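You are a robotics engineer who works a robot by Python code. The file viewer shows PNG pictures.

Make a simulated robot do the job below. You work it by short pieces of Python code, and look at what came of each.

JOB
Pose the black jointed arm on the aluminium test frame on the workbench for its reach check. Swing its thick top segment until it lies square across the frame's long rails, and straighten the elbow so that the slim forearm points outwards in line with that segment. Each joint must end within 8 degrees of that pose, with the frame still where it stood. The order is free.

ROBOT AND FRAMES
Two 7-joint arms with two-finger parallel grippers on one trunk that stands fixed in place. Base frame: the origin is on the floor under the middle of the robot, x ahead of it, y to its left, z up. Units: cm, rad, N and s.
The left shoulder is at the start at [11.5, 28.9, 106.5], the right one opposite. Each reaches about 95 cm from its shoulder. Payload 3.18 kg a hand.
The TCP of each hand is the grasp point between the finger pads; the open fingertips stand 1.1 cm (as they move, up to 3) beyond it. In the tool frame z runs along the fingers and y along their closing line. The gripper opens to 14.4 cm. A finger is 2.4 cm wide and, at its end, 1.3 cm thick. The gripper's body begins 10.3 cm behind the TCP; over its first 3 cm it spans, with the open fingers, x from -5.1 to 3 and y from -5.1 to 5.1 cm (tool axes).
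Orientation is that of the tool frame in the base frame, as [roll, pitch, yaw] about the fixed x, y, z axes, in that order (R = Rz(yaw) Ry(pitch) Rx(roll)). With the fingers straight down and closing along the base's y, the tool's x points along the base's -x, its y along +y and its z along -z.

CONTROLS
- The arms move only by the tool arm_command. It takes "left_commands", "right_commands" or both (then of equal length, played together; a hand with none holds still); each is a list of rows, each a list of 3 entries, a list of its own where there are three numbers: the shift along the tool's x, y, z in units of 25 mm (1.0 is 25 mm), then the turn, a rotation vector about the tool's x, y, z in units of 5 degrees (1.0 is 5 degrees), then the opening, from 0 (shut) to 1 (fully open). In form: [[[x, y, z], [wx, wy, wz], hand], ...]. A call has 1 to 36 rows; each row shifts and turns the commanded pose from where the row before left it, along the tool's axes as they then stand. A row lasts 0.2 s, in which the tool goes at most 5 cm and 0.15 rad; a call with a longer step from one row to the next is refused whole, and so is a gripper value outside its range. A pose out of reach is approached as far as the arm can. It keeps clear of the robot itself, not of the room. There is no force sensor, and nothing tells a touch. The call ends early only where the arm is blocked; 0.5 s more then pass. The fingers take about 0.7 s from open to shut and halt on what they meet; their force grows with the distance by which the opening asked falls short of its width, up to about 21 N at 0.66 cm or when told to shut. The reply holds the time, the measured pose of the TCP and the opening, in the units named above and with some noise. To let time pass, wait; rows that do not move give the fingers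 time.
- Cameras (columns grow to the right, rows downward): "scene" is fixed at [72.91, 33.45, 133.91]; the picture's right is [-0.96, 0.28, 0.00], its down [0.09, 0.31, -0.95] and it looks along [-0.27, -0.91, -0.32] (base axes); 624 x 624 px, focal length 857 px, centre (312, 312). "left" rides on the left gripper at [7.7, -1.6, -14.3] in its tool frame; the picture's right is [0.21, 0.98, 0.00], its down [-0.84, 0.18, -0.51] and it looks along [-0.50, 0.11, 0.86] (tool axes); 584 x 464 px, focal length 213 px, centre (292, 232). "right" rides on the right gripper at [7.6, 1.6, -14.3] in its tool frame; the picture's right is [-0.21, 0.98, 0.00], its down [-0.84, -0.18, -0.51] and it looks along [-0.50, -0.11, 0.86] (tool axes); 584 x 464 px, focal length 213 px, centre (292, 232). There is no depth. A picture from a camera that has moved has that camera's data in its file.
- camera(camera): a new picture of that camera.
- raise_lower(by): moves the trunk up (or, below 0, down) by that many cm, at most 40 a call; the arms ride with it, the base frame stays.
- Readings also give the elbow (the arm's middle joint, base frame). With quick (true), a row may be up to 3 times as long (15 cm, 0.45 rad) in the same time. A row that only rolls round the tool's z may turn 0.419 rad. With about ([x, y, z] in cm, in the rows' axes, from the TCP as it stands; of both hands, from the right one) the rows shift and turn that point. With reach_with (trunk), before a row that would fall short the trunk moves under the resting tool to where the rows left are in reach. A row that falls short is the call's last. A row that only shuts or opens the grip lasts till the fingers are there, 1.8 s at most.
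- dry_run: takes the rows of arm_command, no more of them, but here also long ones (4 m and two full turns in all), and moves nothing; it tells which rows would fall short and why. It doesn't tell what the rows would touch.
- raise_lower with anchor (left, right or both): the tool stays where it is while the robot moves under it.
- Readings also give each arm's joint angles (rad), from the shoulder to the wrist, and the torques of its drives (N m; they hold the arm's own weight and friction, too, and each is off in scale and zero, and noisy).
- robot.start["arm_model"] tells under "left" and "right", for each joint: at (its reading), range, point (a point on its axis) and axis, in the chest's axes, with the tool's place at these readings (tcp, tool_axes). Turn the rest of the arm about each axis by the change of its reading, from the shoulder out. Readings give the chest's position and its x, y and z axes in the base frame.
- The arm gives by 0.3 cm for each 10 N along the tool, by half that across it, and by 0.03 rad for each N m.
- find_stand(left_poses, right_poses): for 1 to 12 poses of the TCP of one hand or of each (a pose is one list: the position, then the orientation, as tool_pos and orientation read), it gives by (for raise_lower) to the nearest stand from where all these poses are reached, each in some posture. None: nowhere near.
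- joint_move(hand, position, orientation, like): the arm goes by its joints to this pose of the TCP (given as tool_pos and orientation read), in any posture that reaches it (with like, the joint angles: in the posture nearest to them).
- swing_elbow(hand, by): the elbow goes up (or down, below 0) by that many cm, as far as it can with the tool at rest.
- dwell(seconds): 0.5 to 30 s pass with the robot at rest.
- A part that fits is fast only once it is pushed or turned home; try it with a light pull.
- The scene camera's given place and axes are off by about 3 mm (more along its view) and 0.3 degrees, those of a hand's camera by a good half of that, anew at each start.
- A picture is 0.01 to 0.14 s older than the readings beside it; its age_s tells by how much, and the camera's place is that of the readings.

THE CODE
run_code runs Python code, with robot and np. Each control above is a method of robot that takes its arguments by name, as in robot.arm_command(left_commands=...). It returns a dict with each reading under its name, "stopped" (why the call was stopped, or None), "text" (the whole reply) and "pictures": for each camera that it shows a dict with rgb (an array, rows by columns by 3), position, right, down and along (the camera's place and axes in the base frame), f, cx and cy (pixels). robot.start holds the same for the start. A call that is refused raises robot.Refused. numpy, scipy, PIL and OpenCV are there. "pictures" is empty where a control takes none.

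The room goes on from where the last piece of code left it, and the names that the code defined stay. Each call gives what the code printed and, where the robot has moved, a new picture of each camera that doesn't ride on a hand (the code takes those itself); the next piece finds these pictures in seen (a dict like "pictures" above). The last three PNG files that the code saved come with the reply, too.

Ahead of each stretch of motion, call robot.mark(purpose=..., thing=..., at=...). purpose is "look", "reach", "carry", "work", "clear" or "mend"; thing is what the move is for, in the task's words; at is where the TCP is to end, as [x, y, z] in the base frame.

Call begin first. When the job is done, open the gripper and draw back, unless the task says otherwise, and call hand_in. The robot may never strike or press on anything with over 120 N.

Request:
begin()

```text
The code runs in /workdir/runs/start0.
time: 0.0
left_tool_pos: [49.15, -5.71, 111.02]
left_orientation: [-3.139, -0.001, -3.141]
left_gripper_width: 14.42
left_joint angles: [2.553, 0.009, -1.564, 1.325, -1.67, 2.149, -2.513]
left_joint torques: [19.77, 6.08, 6.11, -4.83, -0.13, -0.08, 0.12]
left_elbow: [40.04, 26.0, 128.85]
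right_tool_pos: [35.62, -49.24, 108.86]
right_orientation: [-3.141, 0.001, 3.14]
right_gripper_width: 14.34
right_joint angles: [0.815, 1.997, 0.093, 2.046, -1.855, 2.435, 2.702]
right_joint torques: [4.12, 15.83, 5.64, -6.06, 0.05, 0.08, 0.06]
right_elbow: [7.05, -61.76, 121.29]
trunk travel left (down, up): [-15.0, 21.9]
chest position: [9.6, -0.06, 107.26]
chest axes: [[0.949, -0.0004, -0.3154], [0.0004, 1.0, 0.0], [0.3154, -0.0001, 0.949]]
at 0 s; pictures: scene
```

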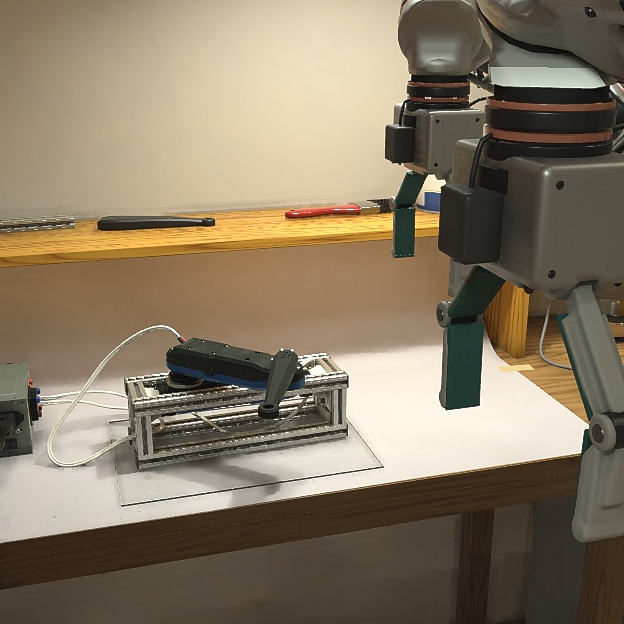

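```python
from PIL import Image
import json
print(robot.start.keys())
print(robot.start['arm_model'])
def save(p,name,scale=1,crop=None):
    im=Image.fromarray(np.asarray(p['rgb']).astype('uint8'))
    if crop: im=im.crop(crop)
    if scale!=1: im=im.resize((int(im.width*scale),int(im.height*scale)),Image.LANCZOS)
    im.save(name)
S0=robot.camera(camera='scene')['pictures']['scene']
L0=robot.camera(camera='left')['pictures']['left']
R0=robot.camera(camera='right')['pictures']['right']
save(S0,'s.png',4,(100,300,400,520))
save(L0,'l.png',2);save(R0,'r.png',2)
for p in (S0,L0,R0): print({k:v for k,v in p.items() if k!='rgb'})
```

```text
dict_keys(['stopped', 'text', 'time', 'left_tool_pos', 'left_orientation', 'left_gripper_width', 'left_joint angles', 'left_joint torques', 'left_elbow', 'right_tool_pos', 'right_orientation', 'right_gripper_width', 'right_joint angles', 'right_joint torques', 'right_elbow', 'trunk travel left (down, up)', 'chest position', 'chest axes', 'pictures', 'arm_model'])
{'left': {'at': [2.55394, 0.0096, -1.56451, 1.3247, -1.67045, 2.14867, -2.51397], 'range': [[-1.15192, 2.96706], [-0.40143, 2.56563], [-2.56563, 2.56563], [0.03491, 2.51327], [-2.86234, 2.86234], [-2.86234, 2.86234], [-3.00197, 3.00197]], 'point': [[2.0, 21.56, 0.0], [2.0, 28.86, 0.0], [8.06, 28.96, 9.09], [22.18, 26.08, 30.33], [25.32, 16.47, 35.14], [28.41, -5.64, 40.03], [30.14, -5.64, 34.81]], 'axis': [[0.0, -1.0, 0.0], [-0.8322, 0.0, 0.5545], [-0.5544, -0.0096, -0.8322], [0.8322, -0.0063, -0.5544], [-0.1352, 0.9675, -0.2139], [0.324, 0.7024, 0.6338], [-0.3151, 0.001, 0.9491]], 'slides': [False, False, False, False, False, False, False], 'tcp': [36.32, -5.66, 16.21], 'tool_axes': [[-0.9491, -0.0018, -0.3151], [-0.0014, 1.0, -0.0015], [0.3151, -0.001, -0.9491]]}, 'right': {'at':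 [0.81524, 1.99648, 0.0932, 2.04587, -1.85616, 2.43508, 2.70229], 'range': [[-1.15192, 2.96706], [-0.40143, 2.56563], [-2.56563, 2.56563], [0.03491, 2.51327], [-2.86234, 2.86234], [-2.86234, 2.86234], [-3.00197, 3.00197]], 'point': [[2.0, -21.56, 0.0], [2.0, -28.86, 0.0], [-1.28, -38.81, 3.09], [-7.0, -61.89, 12.75], [0.47, -59.52, 20.75], [16.23, -49.23, 33.7], [17.96, -49.22, 28.48]], 'axis': [[0.0, -1.0, 0.0], [-0.6857, 0.0, -0.7279], [-0.3005, -0.9108, 0.2831], [-0.7239, 0.4111, 0.554], [0.6897, 0.4507, 0.5667], [0.5075, 0.7836, -0.3583], [0.3154, 0.0001, -0.949]], 'slides': [False, False, False, False, False, False, False], 'tcp': [24.15, -49.22, 9.88], 'tool_axes': [[-0.949, 0.0005, -0.3154], [0.0004, 1.0, 0.0003], [0.3154, 0.0001, -0.949]]}}
{'position': array([ 72.91,  33.45, 133.91]), 'right': array([-0.9594,  0.2819,  0.    ]), 'down': array([ 0.0901,  0.3067, -0.9475]), 'along': array([-0.2672, -0.9091, -0.3196]), 'f': 857.2, 'cx': 312.0, 'cy': 312.0, 'age_s': 0.025}
{'position': array([ 41.55,  -7.27, 125.33]), 'right': array([-2.122e-01,  9.773e-01, -7.000e-04]), 'down': array([0.8421, 0.1832, 0.5072]), 'along': array([ 0.4958,  0.107 , -0.8619]), 'f': 212.6, 'cx': 292.0, 'cy': 232.0, 'age_s': 0.042}
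{'position': array([ 27.8 , -47.6 , 123.21]), 'right': array([ 2.086e-01,  9.780e-01, -5.000e-04]), 'down': array([ 0.843 , -0.1796,  0.5069]), 'along': array([ 0.4957, -0.1062, -0.8619]), 'f': 212.6, 'cx': 292.0, 'cy': 232.0, 'age_s': 0.041}
at 0 s; pictures: s.png, l.png, r.png
```

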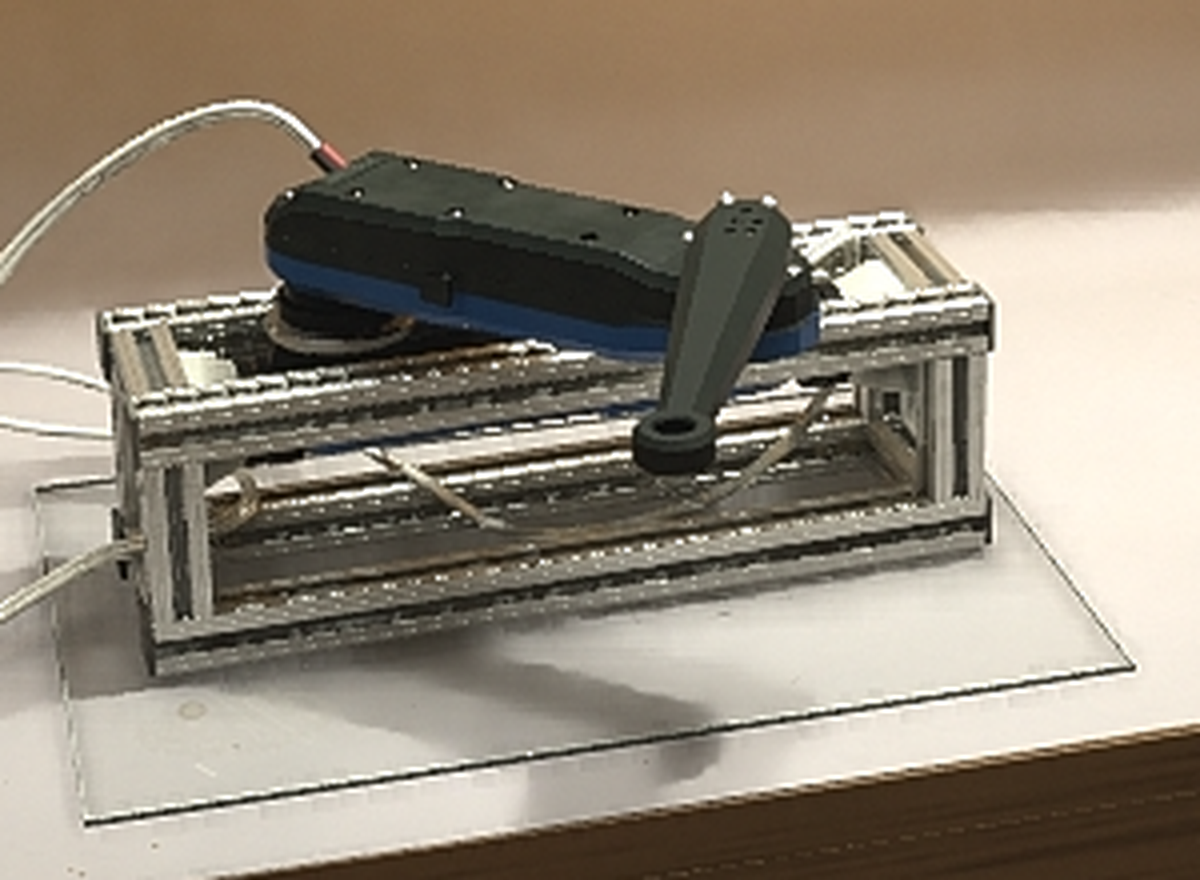

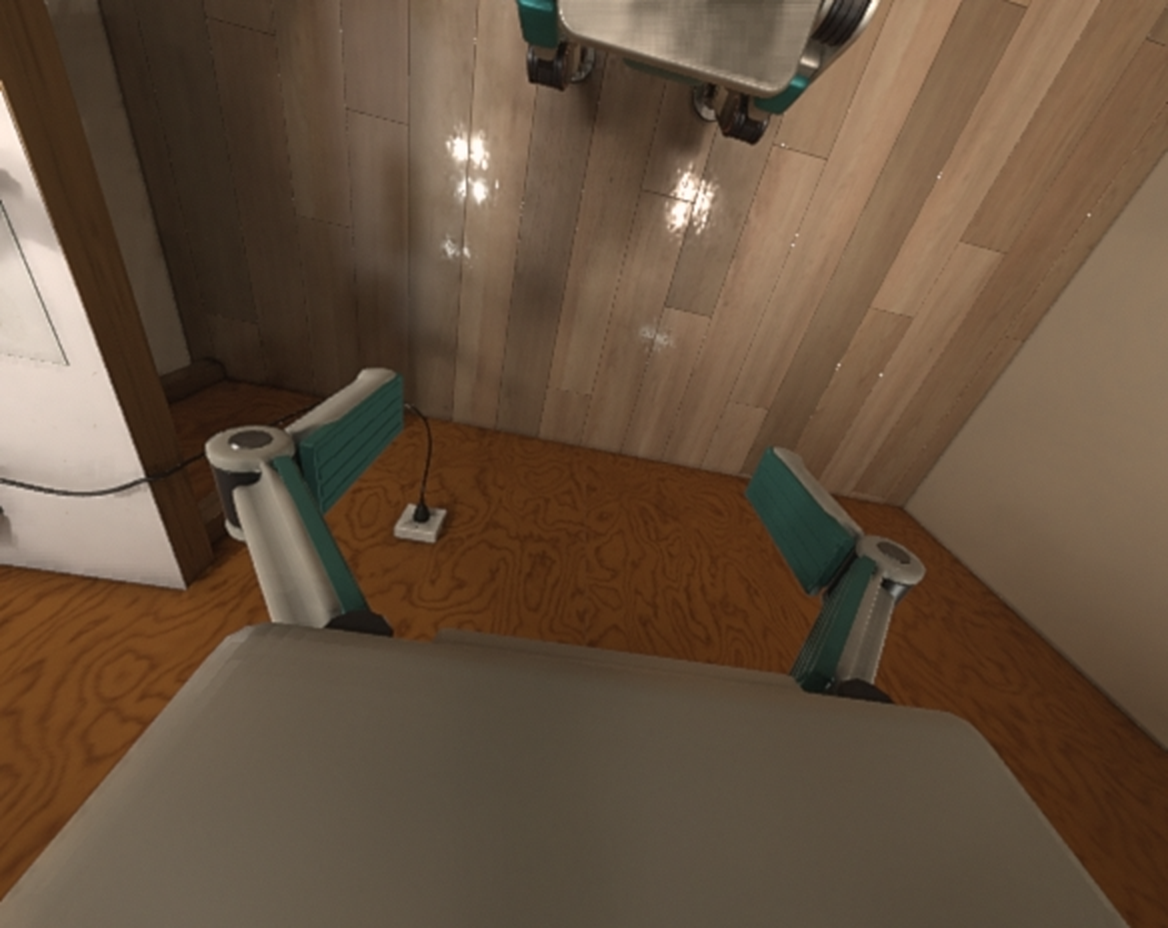

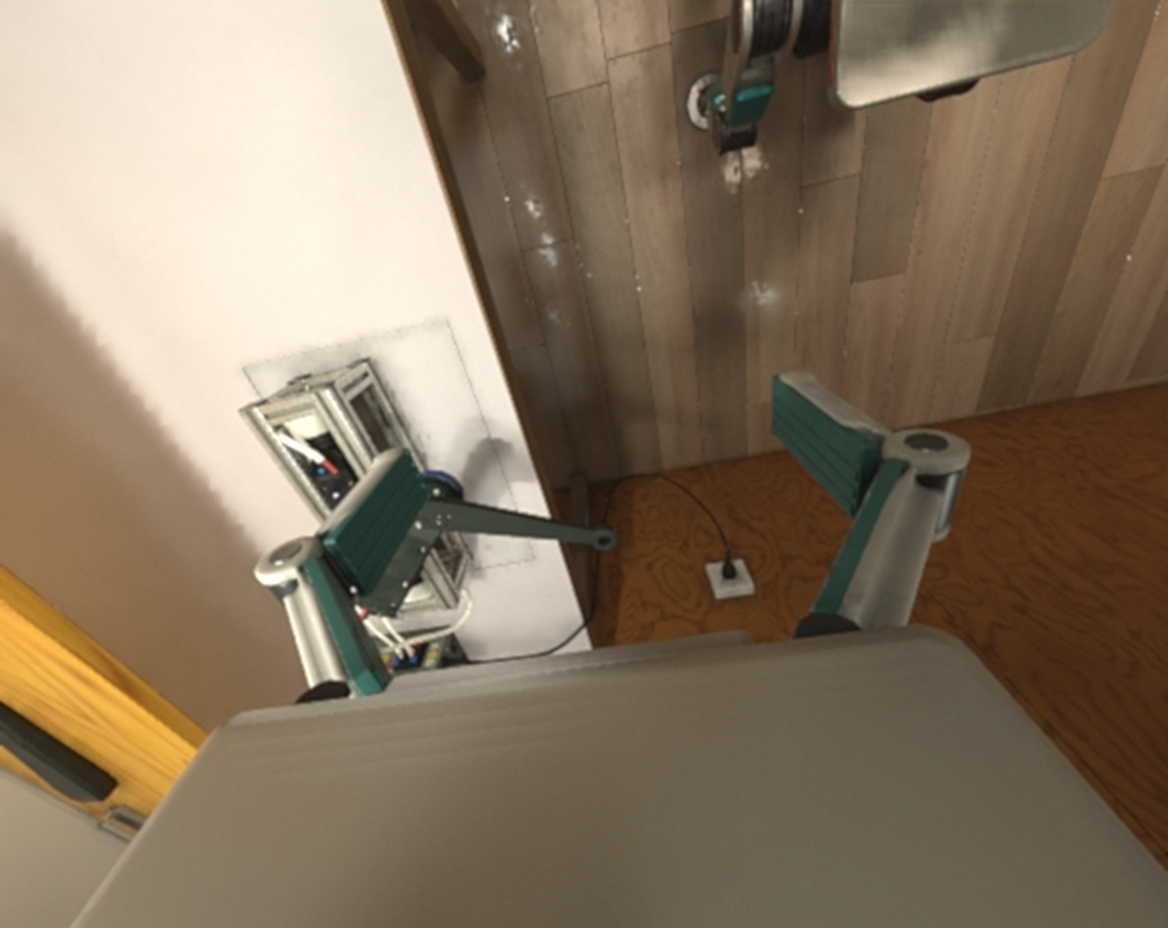

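```python
from PIL import ImageDraw
def zoom(p,name,crop,scale,step=10,pts=None):
    im=Image.fromarray(np.asarray(p['rgb']).astype('uint8')).crop(crop)
    im=im.resize((im.width*scale,im.height*scale),Image.BICUBIC)
    d=ImageDraw.Draw(im)
    for x in range((crop[0]//step+1)*step,crop[2],step):
        X=(x-crop[0])*scale; d.line([(X,0),(X,8)],fill=(255,0,0)); d.text((X+2,8),str(x),fill=(255,0,0))
    for y in range((crop[1]//step+1)*step,crop[3],step):
        Y=(y-crop[1])*scale; d.line([(0,Y),(8,Y)],fill=(255,0,0)); d.text((10,Y-4),str(y),fill=(255,0,0))
    if pts is not None:
        for q in pts:
            X=(q[0]-crop[0])*scale;Y=(q[1]-crop[1])*scale
            d.ellipse([X-3,Y-3,X+3,Y+3],outline=(0,255,0))
    im.save(name)
zoom(R0,'r.png',(110,150,320,340),6)
zoom(S0,'s.png',(150,320,330,440),7)
zoom(S0,'s2.png',(100,330,400,520),4)
```

```text
at 0 s; pictures: r.png, s.png, s2.png
```

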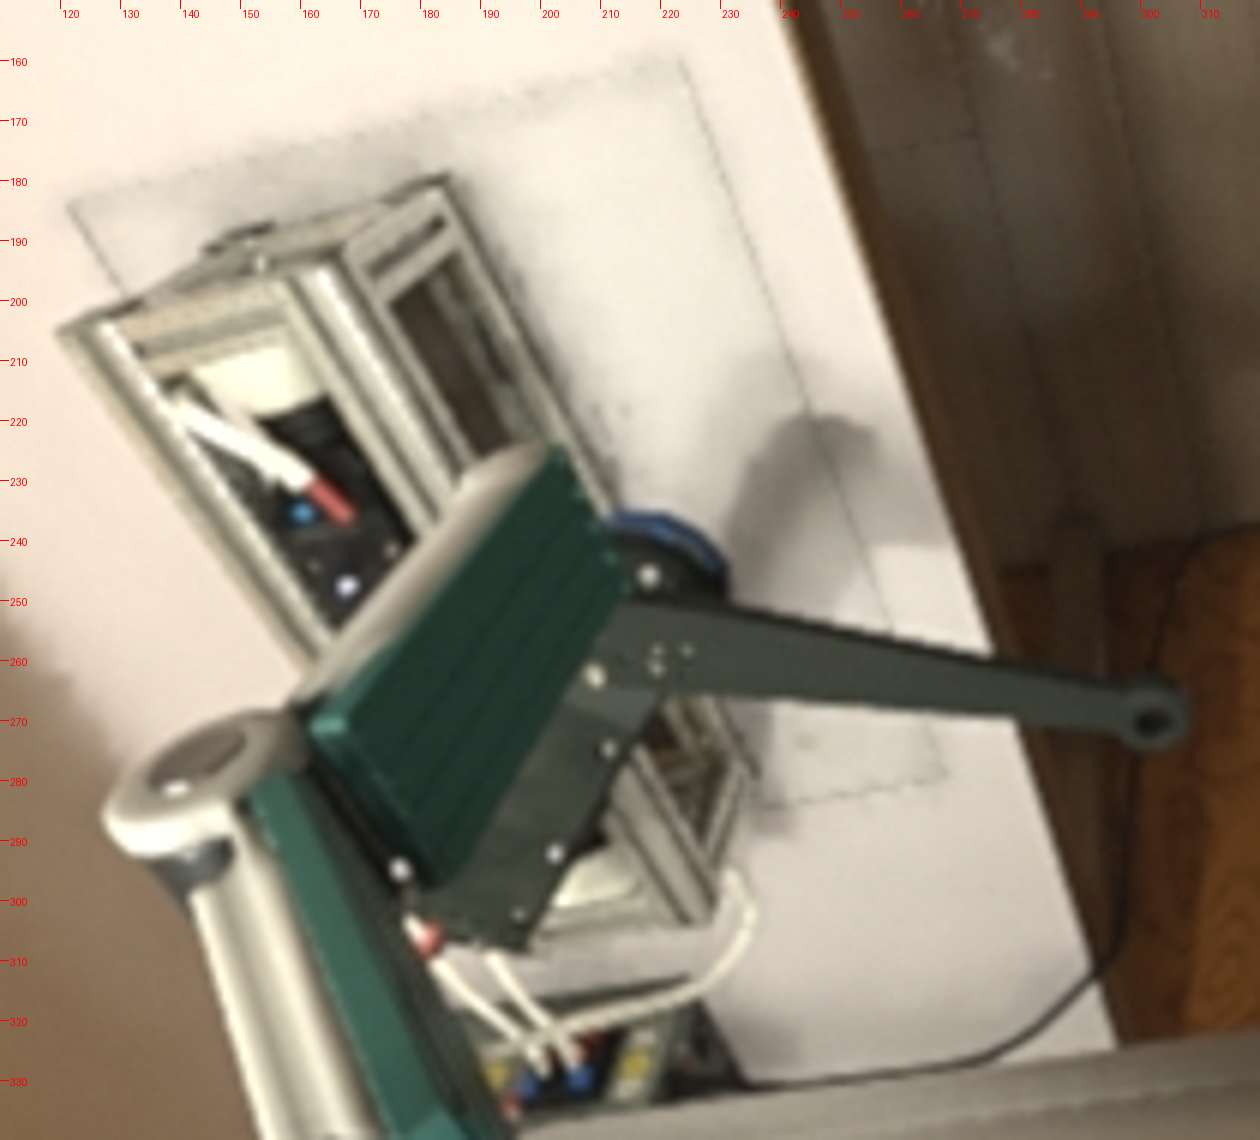

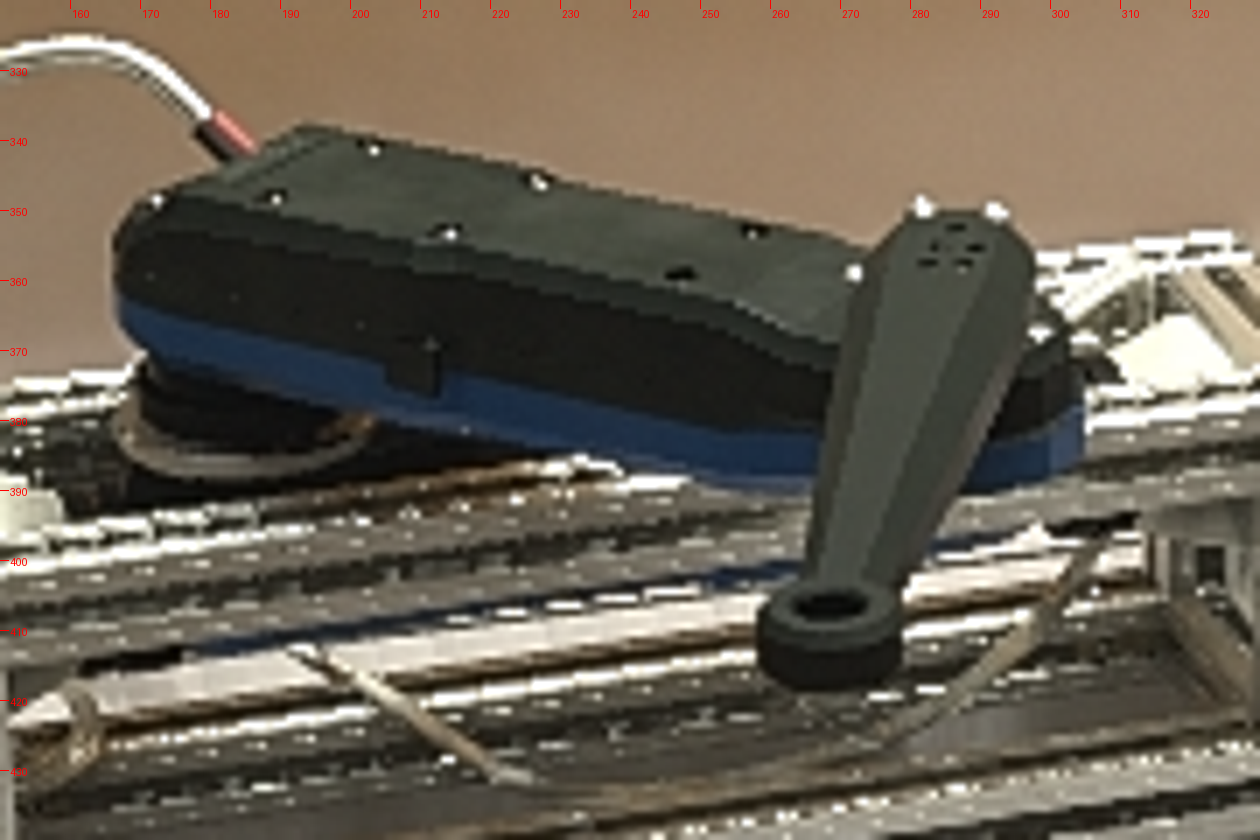

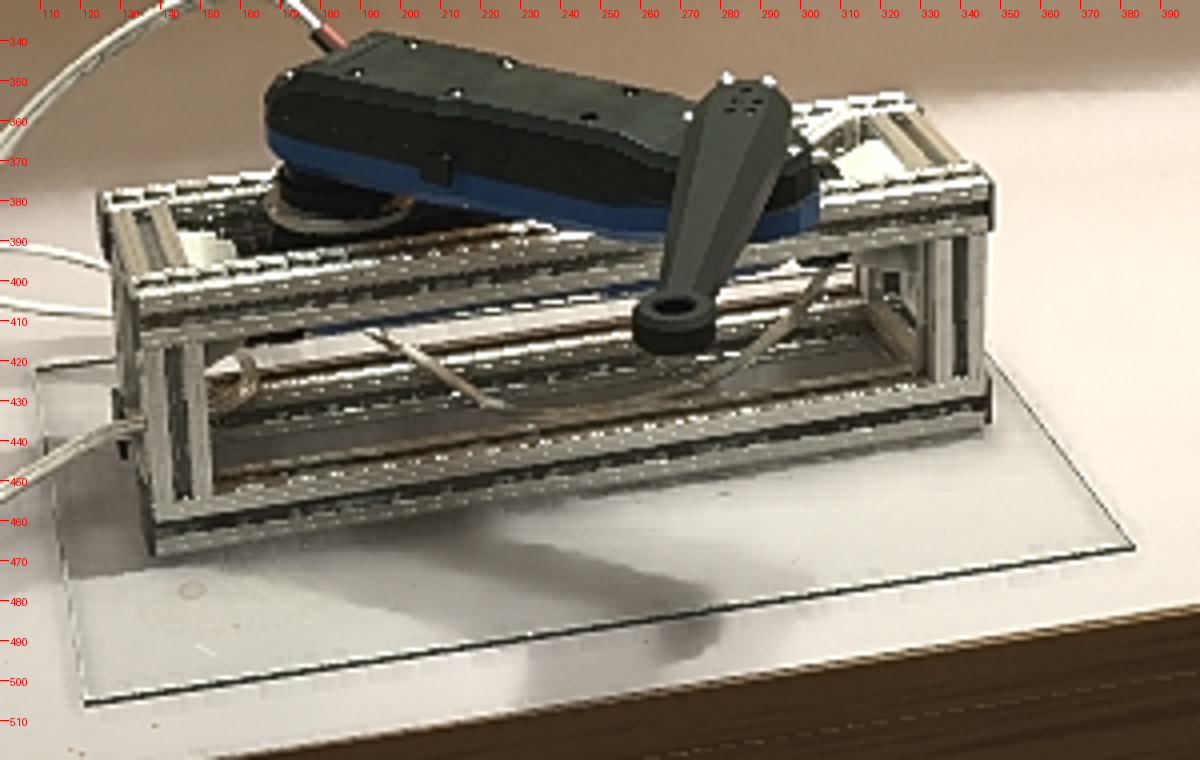

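```python
def ray(p,u,v):
    d=np.array(p['along'])+np.array(p['right'])*(u-p['cx'])/p['f']+np.array(p['down'])*(v-p['cy'])/p['f']
    return np.array(p['position'],float),d/np.linalg.norm(d)
def proj(p,X):
    d=np.array(X,float)-np.array(p['position'])
    z=d@p['along']
    return np.stack([p['cx']+p['f']*(d@p['right'])/z,p['cy']+p['f']*(d@p['down'])/z],-1)
def tri(*obs):
    A=np.zeros((3,3));b=np.zeros(3)
    for p,u,v in obs:
        o,d=ray(p,u,v);M=np.eye(3)-np.outer(d,d);A+=M;b+=M@o
    X=np.linalg.solve(A,b)
    return X,[np.round(proj(p,X)-[u,v],1) for p,u,v in obs]
def onz(p,u,v,z):
    o,d=ray(p,u,v);return o+d*(z-o[2])/d[2]
np.set_printoptions(precision=2,suppress=True)
for n,a,b in [('ring',(268.3,406.3),(302,269.7)),('elbow',(286,355),(219.5,259)),('plate near -x',(383.5,466.7),(223.5,159.5)),('plate near +x',(121,506),(267.5,279)),
 ('top near -x',(347,373.5),(166.5,191.5)),('top far -x',(327.5,353),(119.5,205)),('top near +x',(133.5,402),(228,303.5)),('bot near -x',(347.5,436),(185,179)),('bot near +x',(138,469),(236.5,280)),
 ('screw1',(214.3,353),(202.5,292)),('screw0',(189.3,348.3),(196.5,302)),('screw2',(247,359),(211.5,274.7))]:
    print(n,*tri((S0,*a),(R0,*b)))
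```

```text
ring [ 53.04 -51.17  93.55] [array([0.5, 0.3]), array([-0.1,  0.4])]
elbow [ 47.44 -64.68  93.9 ] [array([0.6, 0.5]), array([-0.2,  0.5])]
plate near -x [ 34.15 -63.86  76.42] [array([-0.2, -0.2]), array([ 0. , -0.1])]
plate near +x [ 69.26 -63.92  76.16] [array([0.9, 0.7]), array([-0.2,  0.5])]
top near -x [ 36.21 -72.67  86.67] [array([2.4, 1.4]), array([-0.7,  2.1])]
top far -x [ 36.46 -82.37  86.43] [array([-0.2, -0.3]), array([ 0.1, -0.3])]
top near +x [ 66.26 -72.36  86.34] [array([0.9, 1.1]), array([-0.3,  0.8])]
bot near -x [ 36.18 -73.55  76.73] [array([-0.8, -0.5]), array([ 0.2, -0.6])]
bot near +x [ 66.59 -72.28  76.9 ] [array([-1.4, -1.7]), array([ 0.4, -1. ])]
screw1 [ 55.45 -71.95  92.41] [array([-0. , -0.2]), array([ 0. , -0.1])]
screw0 [ 58.28 -74.71  92.23] [array([0.7, 0.8]), array([-0.3,  0.7])]
screw2 [ 51.7  -68.5   92.36] [array([0.6, 0.5]), array([-0.2,  0.5])]
at 0 s; pictures: none, as the robot has not moved
```

```python
A=[onz(S0,*q,92.35) for q in [(189.3,348.3),(214.3,353),(247,359)]]
B=[onz(S0,*q,92.35) for q in [(203.3,341),(227,345.7),(257.5,352.7)]]
for a,b in zip(A,B): print(a,b,(a+b)/2)
for Q in (A,B):
    d=Q[2]-Q[0];print(np.degrees(np.arctan2(d[1],d[0])))
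for z in (86.5,87,87.5,88): print(z,onz(S0,184.7,380.5,z),onz(S0,166,381,z),onz(S0,203.5,380,z))
for q in [(347,373.5),(327.5,353),(133.5,402),(125,378.5)]: print(onz(S0,*q,86.5))
for q in [(383.5,466.7),(121,506),(109,422)]: print(onz(S0,*q,76.3))
print('ring',onz(S0,257.8,408,93.5),onz(S0,278.7,408,93.5))
for q in [(215,249.5),(232,250.5),(260,256),(292,263.5),(222,265.5),(250,267.3),(292,271.3)]: print(q,onz(R0,*q,93.3))
from scipy.spatial.transform import Rotation as Rot
def pose(xyz,ang):
    return list(map(float,xyz))+[np.pi,0.0,float(np.radians(ang))]
print(Rot.from_euler('xyz',[np.pi,0,np.radians(247.5)]).as_matrix())
print(robot.find_stand(right_poses=[pose((50,-58.5,103),-112.5),pose((50,-58.5,93),-112.5),pose((59,-53.5,93),-90),pose((59,-53.5,105),-90)])['text'])
```

```text
[ 58.35 -74.74  92.35] [ 56.07 -76.99  92.35] [ 57.21 -75.87  92.35]
[ 55.42 -72.07  92.35] [ 53.28 -74.28  92.35] [ 54.35 -73.18  92.35]
[ 51.71 -68.75  92.35] [ 49.89 -70.56  92.35] [ 50.8  -69.66  92.35]
137.89874601190562
133.86800815624716
86.5 [ 58.82 -77.66  86.5 ] [ 61.35 -78.22  86.5 ] [ 56.26 -77.09  86.5 ]
87 [ 58.96 -76.49  87.  ] [ 61.47 -77.04  87.  ] [ 56.44 -75.93  87.  ]
87.5 [ 59.11 -75.32  87.5 ] [ 61.59 -75.86  87.5 ] [ 56.61 -74.76  87.5 ]
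88 [ 59.26 -74.14  88.  ] [ 61.71 -74.69  88.  ] [ 56.79 -73.6   88.  ]
[ 36.22 -73.65  86.5 ]
[ 36.5  -82.09  86.5 ]
[ 66.35 -72.39  86.5 ]
[ 66.77 -80.74  86.5 ]
[ 34.05 -64.04  76.3 ]
[ 69.35 -63.91  76.3 ]
[ 69.2  -88.84  76.3 ]
ring [ 54.26 -51.28  93.5 ] [ 52.04 -50.62  93.5 ]
(215, 249.5) [ 45.66 -64.93  93.3 ]
(232, 250.5) [ 46.46 -62.15  93.3 ]
(260, 256) [ 48.6  -57.77  93.3 ]
(292, 263.5) [ 51.39 -52.65  93.3 ]
(222, 265.5) [ 49.22 -65.06  93.3 ]
(250, 267.3) [ 50.66 -60.26  93.3 ]
(292, 271.3) [ 53.17 -53.03  93.3 ]
[[-0.38 -0.92 -0.  ]
 [-0.92  0.38  0.  ]
 [-0.    0.   -1.  ]]
by: 0.0
at 0 s; pictures: scene
```

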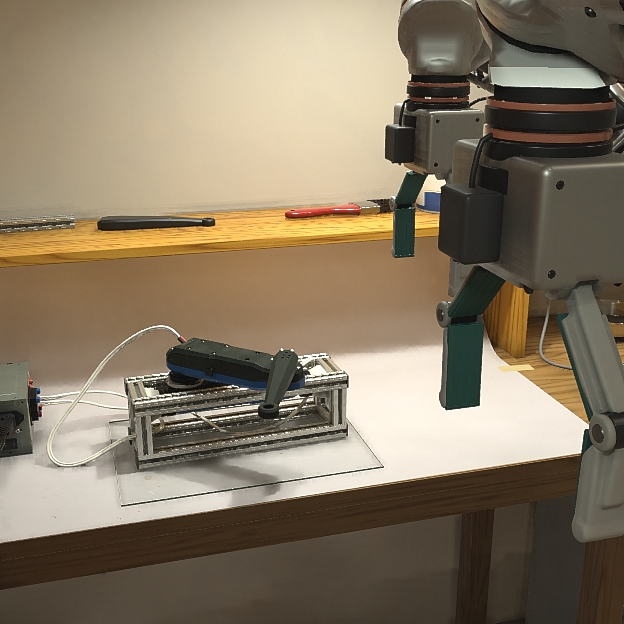

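```python
def Rdown(ang): return Rot.from_euler('xyz',[np.pi,0,np.radians(ang)]).as_matrix()
def cur(r): return np.array(r['right_tool_pos'],float),Rot.from_euler('xyz',r['right_orientation']).as_matrix()
def rows_from(p,R,wps):
    rows=[]
    for q,Q,g in wps:
        s=R.T@(np.array(q)-p)/2.5
        w=Rot.from_matrix(R.T@Q).as_rotvec()/np.radians(5)
        rows.append([s.tolist(),w.tolist(),float(g)])
        p,R=np.array(q,float),Q
    return rows
def ease(n):
    t=np.arange(1,n+1)/n
    return 0.5*t+0.5*(0.5-0.5*np.cos(np.pi*t))
def line(p,R,q,Q,g0,g1,n):
    rv=Rot.from_matrix(R.T@Q).as_rotvec()
    return [(p+(np.array(q)-p)*s,R@Rot.from_rotvec(rv*s).as_matrix(),g0+(g1-g0)*s) for s in ease(n)]
def show(r):
    for k in ('stopped','time','right_tool_pos','right_orientation','right_gripper_width','right_joint angles','right_joint torques','right_elbow'): print(k,r[k])
p0,Rr0=cur(robot.start)
hov=np.array([49.7,-59.2,101.5]);Rh=Rdown(-112.5)
rows=rows_from(p0,Rr0,line(p0,Rr0,hov,Rh,1,0.5,11))
d=robot.dry_run(right_commands=rows);print(d['text'])
```

```text
every row is in reach
at 0 s; pictures: scene
```

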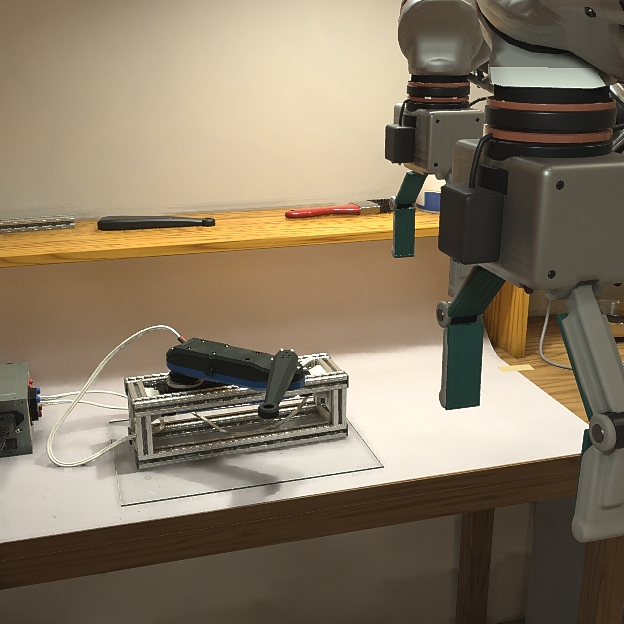

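```python
robot.mark(purpose='reach',thing='slim forearm of the black jointed arm',at=[49.7,-59.2,94.0])
r=robot.arm_command(right_commands=rows);show(r)
cp,cR=hov.copy(),Rh.copy()
R1=robot.camera(camera='right')['pictures']['right']
S1=robot.camera(camera='scene')['pictures']['scene']
save(R1,'r.png',2)
zoom(R1,'r2.png',(170,0,450,300),4,20)
print({k:v for k,v in R1.items() if k!='rgb'})
```

```text
stopped None
time 2.9
right_tool_pos [49.72, -59.16, 101.52]
right_orientation [3.139, 0.005, -1.962]
right_gripper_width 7.21
right_joint angles [0.227, 2.039, 0.202, 1.621, -1.759, 2.0, 1.435]
right_joint torques [9.46, 19.9, 7.7, -4.87, -0.08, 0.05, 0.07]
right_elbow [16.59, -60.91, 123.01]
{'position': array([ 45.19, -65.81, 115.69]), 'right': array([-0.82,  0.57,  0.  ]), 'down': array([0.49, 0.71, 0.51]), 'along': array([ 0.29,  0.42, -0.86]), 'f': 212.6, 'cx': 292.0, 'cy': 232.0, 'age_s': 0.031}
at 3 s; pictures: scene, r.png, r2.png
```

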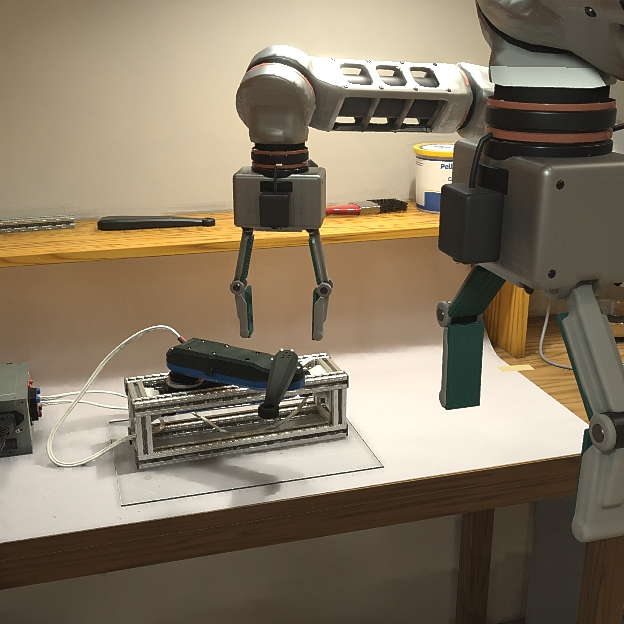

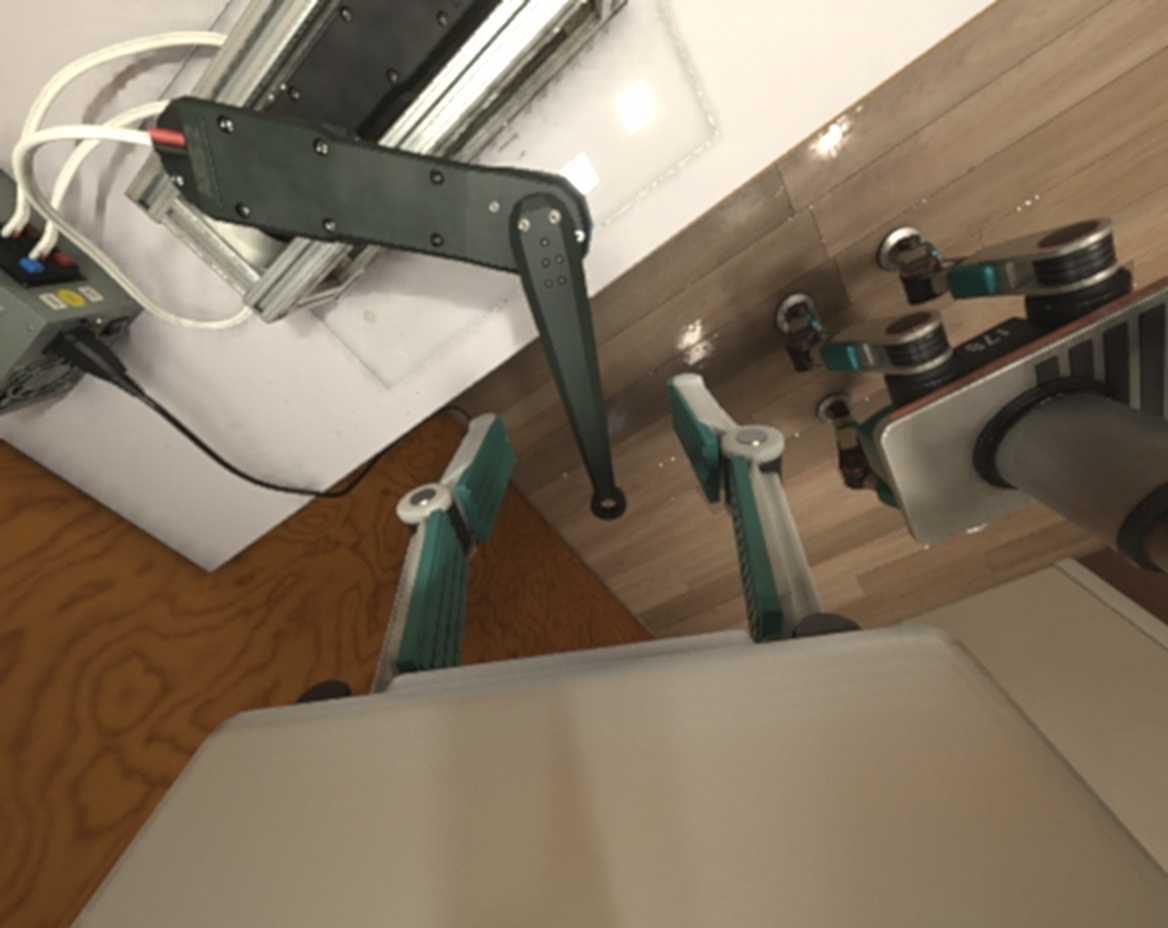

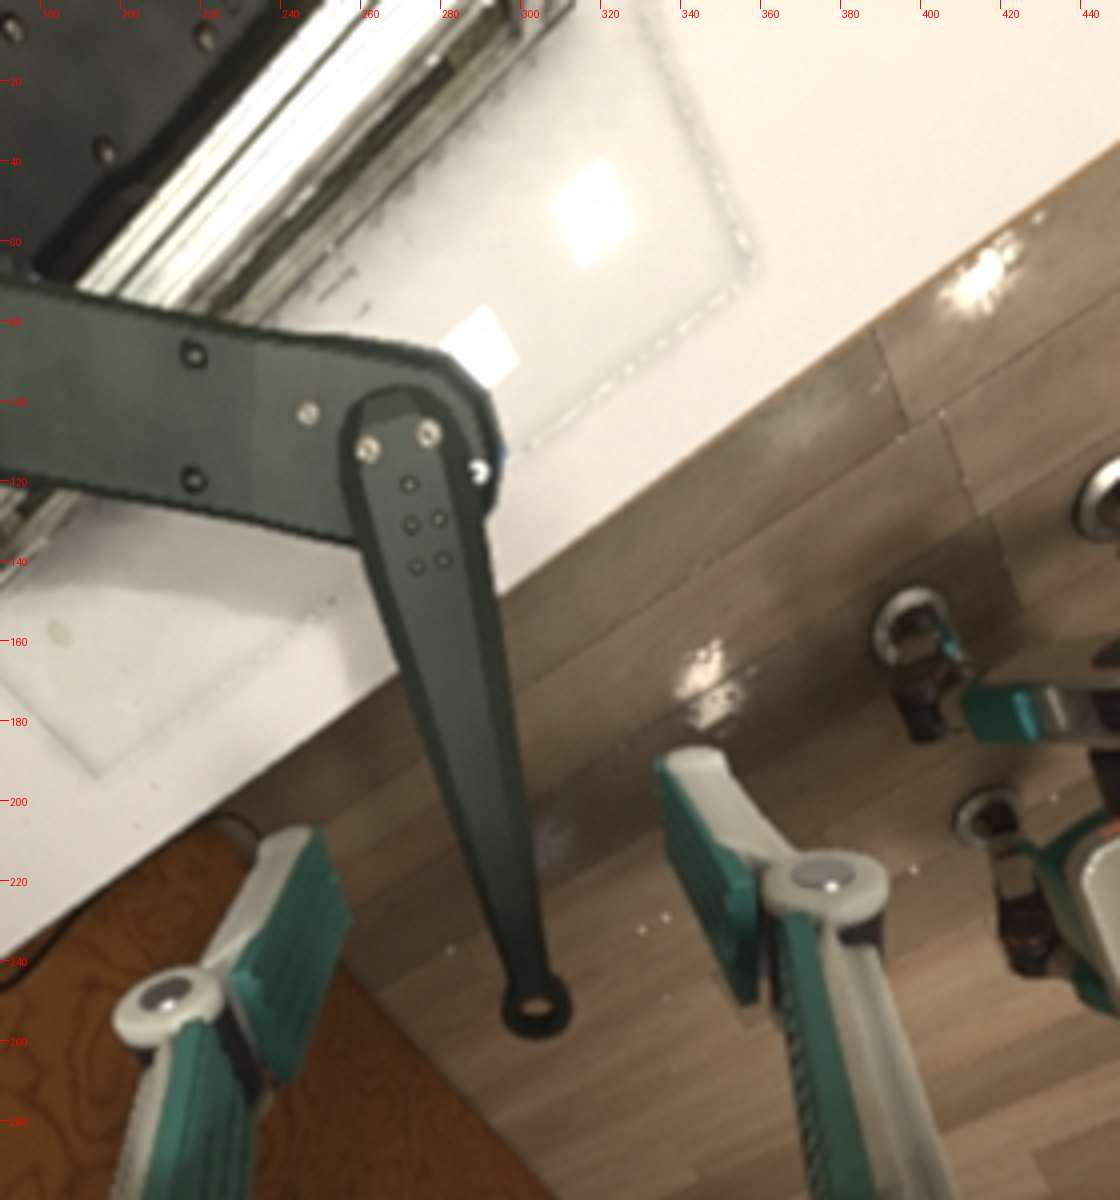

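```python
import cv2
def top(p,z,name,x0=32,x1=72,y0=-88,y1=-40,s=22,marks=()):
    xs=np.arange(x0,x1,1/s);ys=np.arange(y1,y0,-1/s)
    X,Y=np.meshgrid(xs,ys);P=np.stack([X,Y,np.full_like(X,z)],-1)
    uv=proj(p,P).astype('float32')
    im=Image.fromarray(cv2.remap(np.asarray(p['rgb']).astype('uint8'),uv[...,0]-0.5,uv[...,1]-0.5,cv2.INTER_CUBIC))
    d=ImageDraw.Draw(im)
    for x in range(x0,x1,2): d.line([((x-x0)*s,0),((x-x0)*s,8)],fill=(255,0,0));d.text(((x-x0)*s+2,8),str(x),fill=(255,0,0))
    for y in range(y0,y1,2): d.line([(0,(y1-y)*s),(8,(y1-y)*s)],fill=(255,0,0));d.text((10,(y1-y)*s-4),str(y),fill=(255,0,0))
    for m in marks:
        X=(m[0]-x0)*s;Y=(y1-m[1])*s;d.ellipse([X-3,Y-3,X+3,Y+3],outline=(0,255,0))
    im.save(name)
for n,o in [('ring',[(S0,268.3,406.3),(R0,302,269.7),(R1,304,250.5)]),
 ('fs1',[(S0,281.7,349.5),(R1,262,112)]),('fs2',[(S0,292,350),(R1,277,108)]),
 ('h0',[(S0,286.7,352.3),(R1,272.3,121)]),
 ('A0',[(S0,189.3,348.3),(R0,196.5,302),(R1,121.7,105)]),('A1',[(S0,214.3,353),(R0,202.5,292),(R1,164.7,112.7)]),('A2',[(S0,247,359),(R0,211.5,274.7),(R1,218.3,120)]),
 ('B0',[(S0,203.3,341),(R1,113,62)]),('B1',[(S0,227,345.7),(R1,160.7,73.7)]),('B2',[(S0,257.5,352.7),(R1,218.5,88.5)]),
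 ('e1',[(S0,272,358.7),(R0,209,262.5),(R1,247,103)]),('e2',[(S0,298.3,367.3),(R0,218,245.5),(R1,289.5,117.7)])]:
    print(n,*tri(*o))
top(R1,92.3,'t1.png',marks=[(58.6,-77),(46.93,-65.91),(49.7,-59.2)])
top(R1,86.5,'t2.png',marks=[(58.6,-77)])
zoom(R1,'r2.png',(50,0,320,180),4,20)
```

```text
ring [ 53.03 -51.4   93.35] [array([0.1, 1.1]), array([-1.4, -0.2]), array([0.5, 1.9])]
fs1 [ 47.55 -66.89  93.92] [array([-0.3, -0.1]), array([ 0.5, -0.2])]
fs2 [ 46.29 -66.39  93.89] [array([-0.2, -0.1]), array([ 0.3, -0.1])]
h0 [ 47.2 -65.8  93.9] [array([-0.5, -0.1]), array([ 0.8, -0.3])]
A0 [ 58.32 -74.85  92.2 ] [array([0.2, 0.7]), array([-0.8,  0.8]), array([1.4, 0.7])]
A1 [ 55.47 -72.1   92.36] [array([-0.3, -0.2]), array([-0.5, -0.1]), array([0.9, 0.9])]
A2 [ 51.72 -68.72  92.26] [array([0. , 0.6]), array([-1.1,  0.4]), array([1. , 1.4])]
B0 [ 56.05 -77.24  92.27] [array([-0.1, -0.1]), array([ 0.3, -0.1])]
B1 [ 53.29 -74.36  92.33] [array([-0.1, -0.1]), array([ 0.3, -0.1])]
B2 [ 49.87 -70.69  92.3 ] [array([-0. , -0.1]), array([ 0.1, -0.1])]
e1 [ 48.61 -68.07  92.27] [array([-0.6,  0.2]), array([-2. , -0.5]), array([1.1, 3.9])]
e2 [ 45.84 -65.01  91.9 ] [array([-0.2,  0.4]), array([-0.6,  0.4]), array([0.9, 0.4])]
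at 3 s; pictures: t1.png, t2.png, r2.png
```

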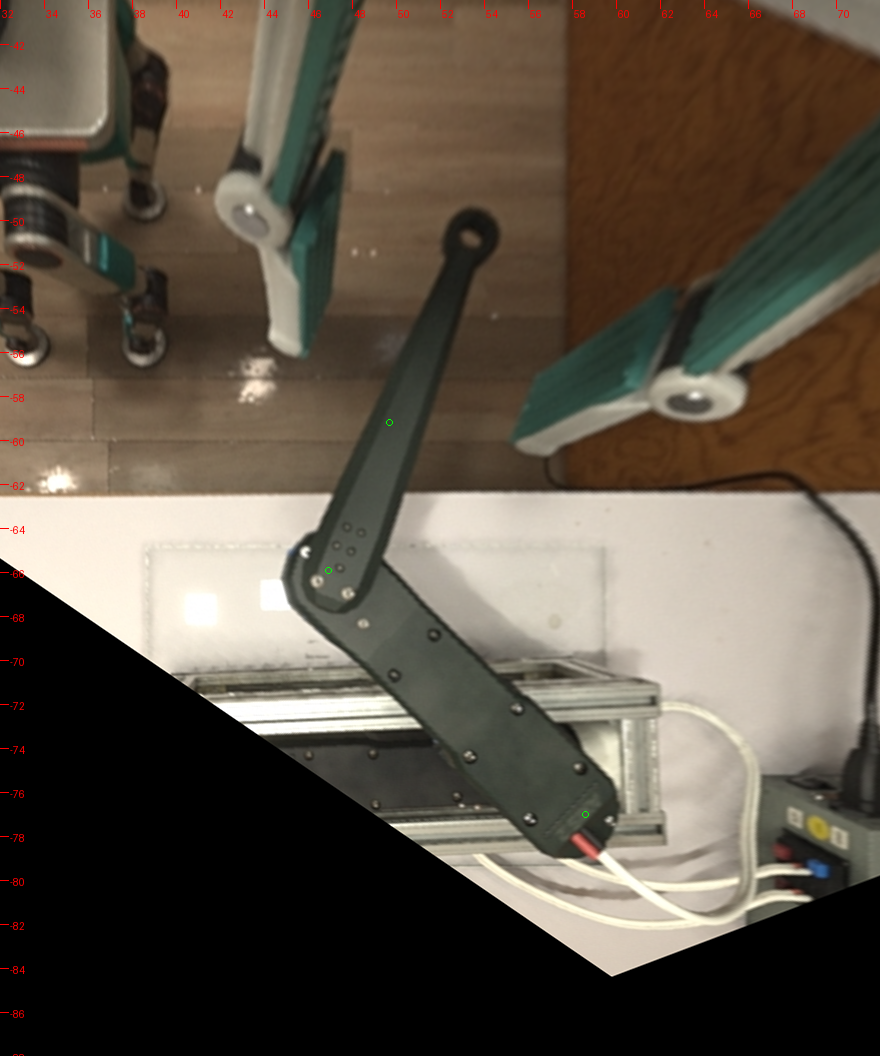

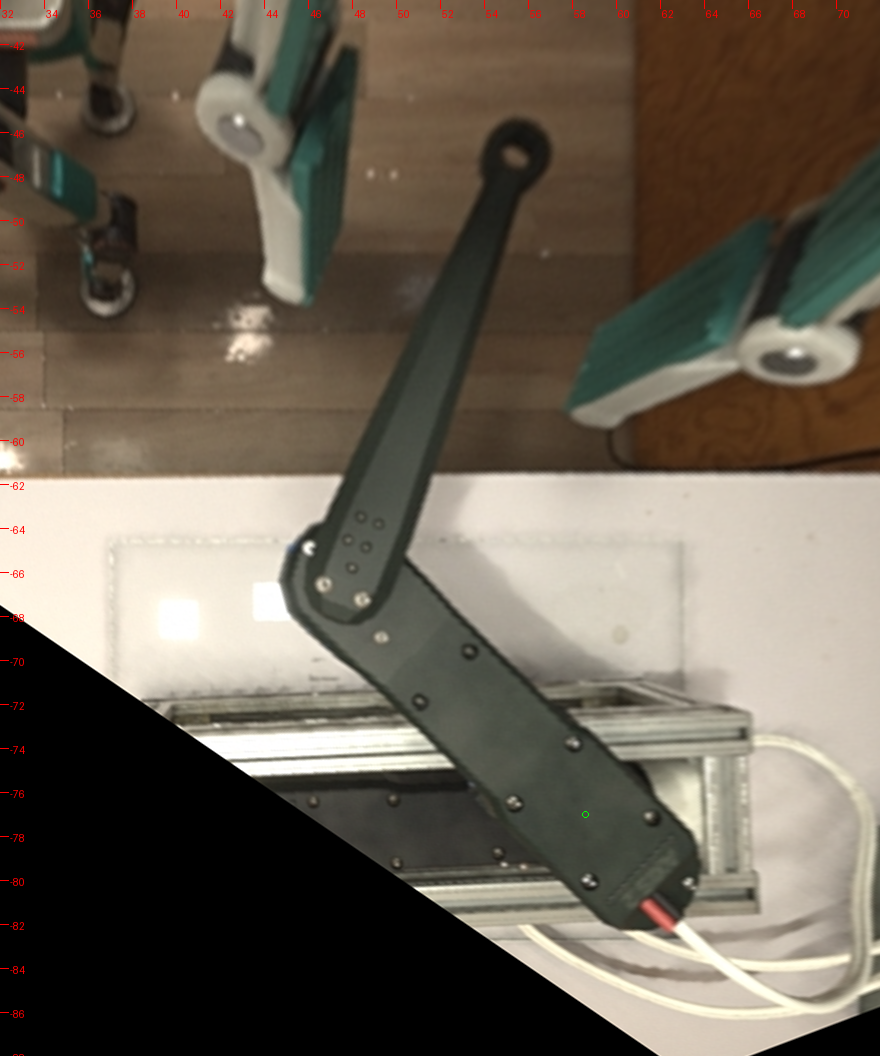

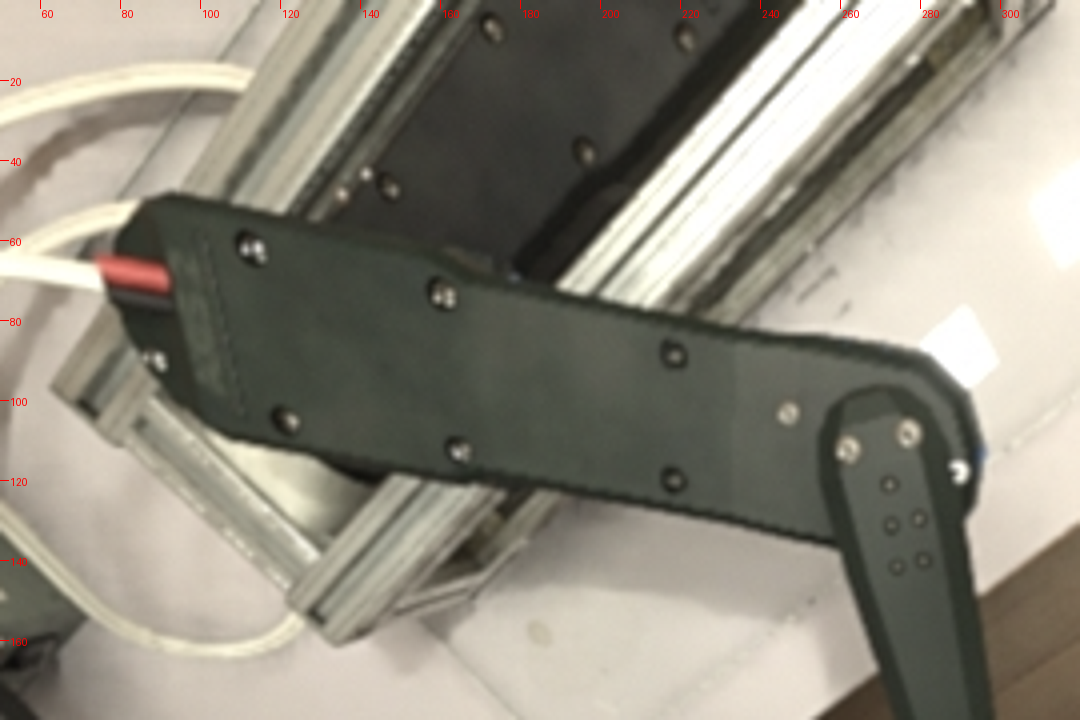

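```python
P=np.array([58.55,-77.25]);E=np.array([47.15,-66.05]);a2=68.15
u=lambda a:np.array([np.cos(np.radians(a)),np.sin(np.radians(a))])
G=np.r_[E+7*u(a2),94.0];RG=Rdown(a2-180)
robot.mark(purpose='reach',thing='slim forearm of the black jointed arm',at=G.round(2).tolist())
w=line(cp,cR,G,RG,0.5,0.33,5)
w+=[(G,RG,0.22),(G,RG,0.0)]
r=robot.arm_command(right_commands=rows_from(cp,cR,w));show(r)
cp,cR=G.copy(),RG.copy()
R2=robot.camera(camera='right')['pictures']['right']
S2=robot.camera(camera='scene')['pictures']['scene']
save(R2,'r.png',2);zoom(S2,'s.png',(100,290,400,520),4)
top(R2,92.3,'t1.png',marks=[P,E,G])
```

```text
stopped None
time 5.1
right_tool_pos [49.71, -59.51, 94.04]
right_orientation [3.14, 0.002, -1.954]
right_gripper_width 2.69
right_joint angles [0.197, 1.923, 0.155, 1.71, -1.817, 1.873, 1.541]
right_joint torques [9.3, 21.12, 7.87, -3.42, -0.09, 0.1, 0.05]
right_elbow [16.19, -62.72, 119.0]
at 5 s; pictures: scene, r.png, s.png, t1.png
```

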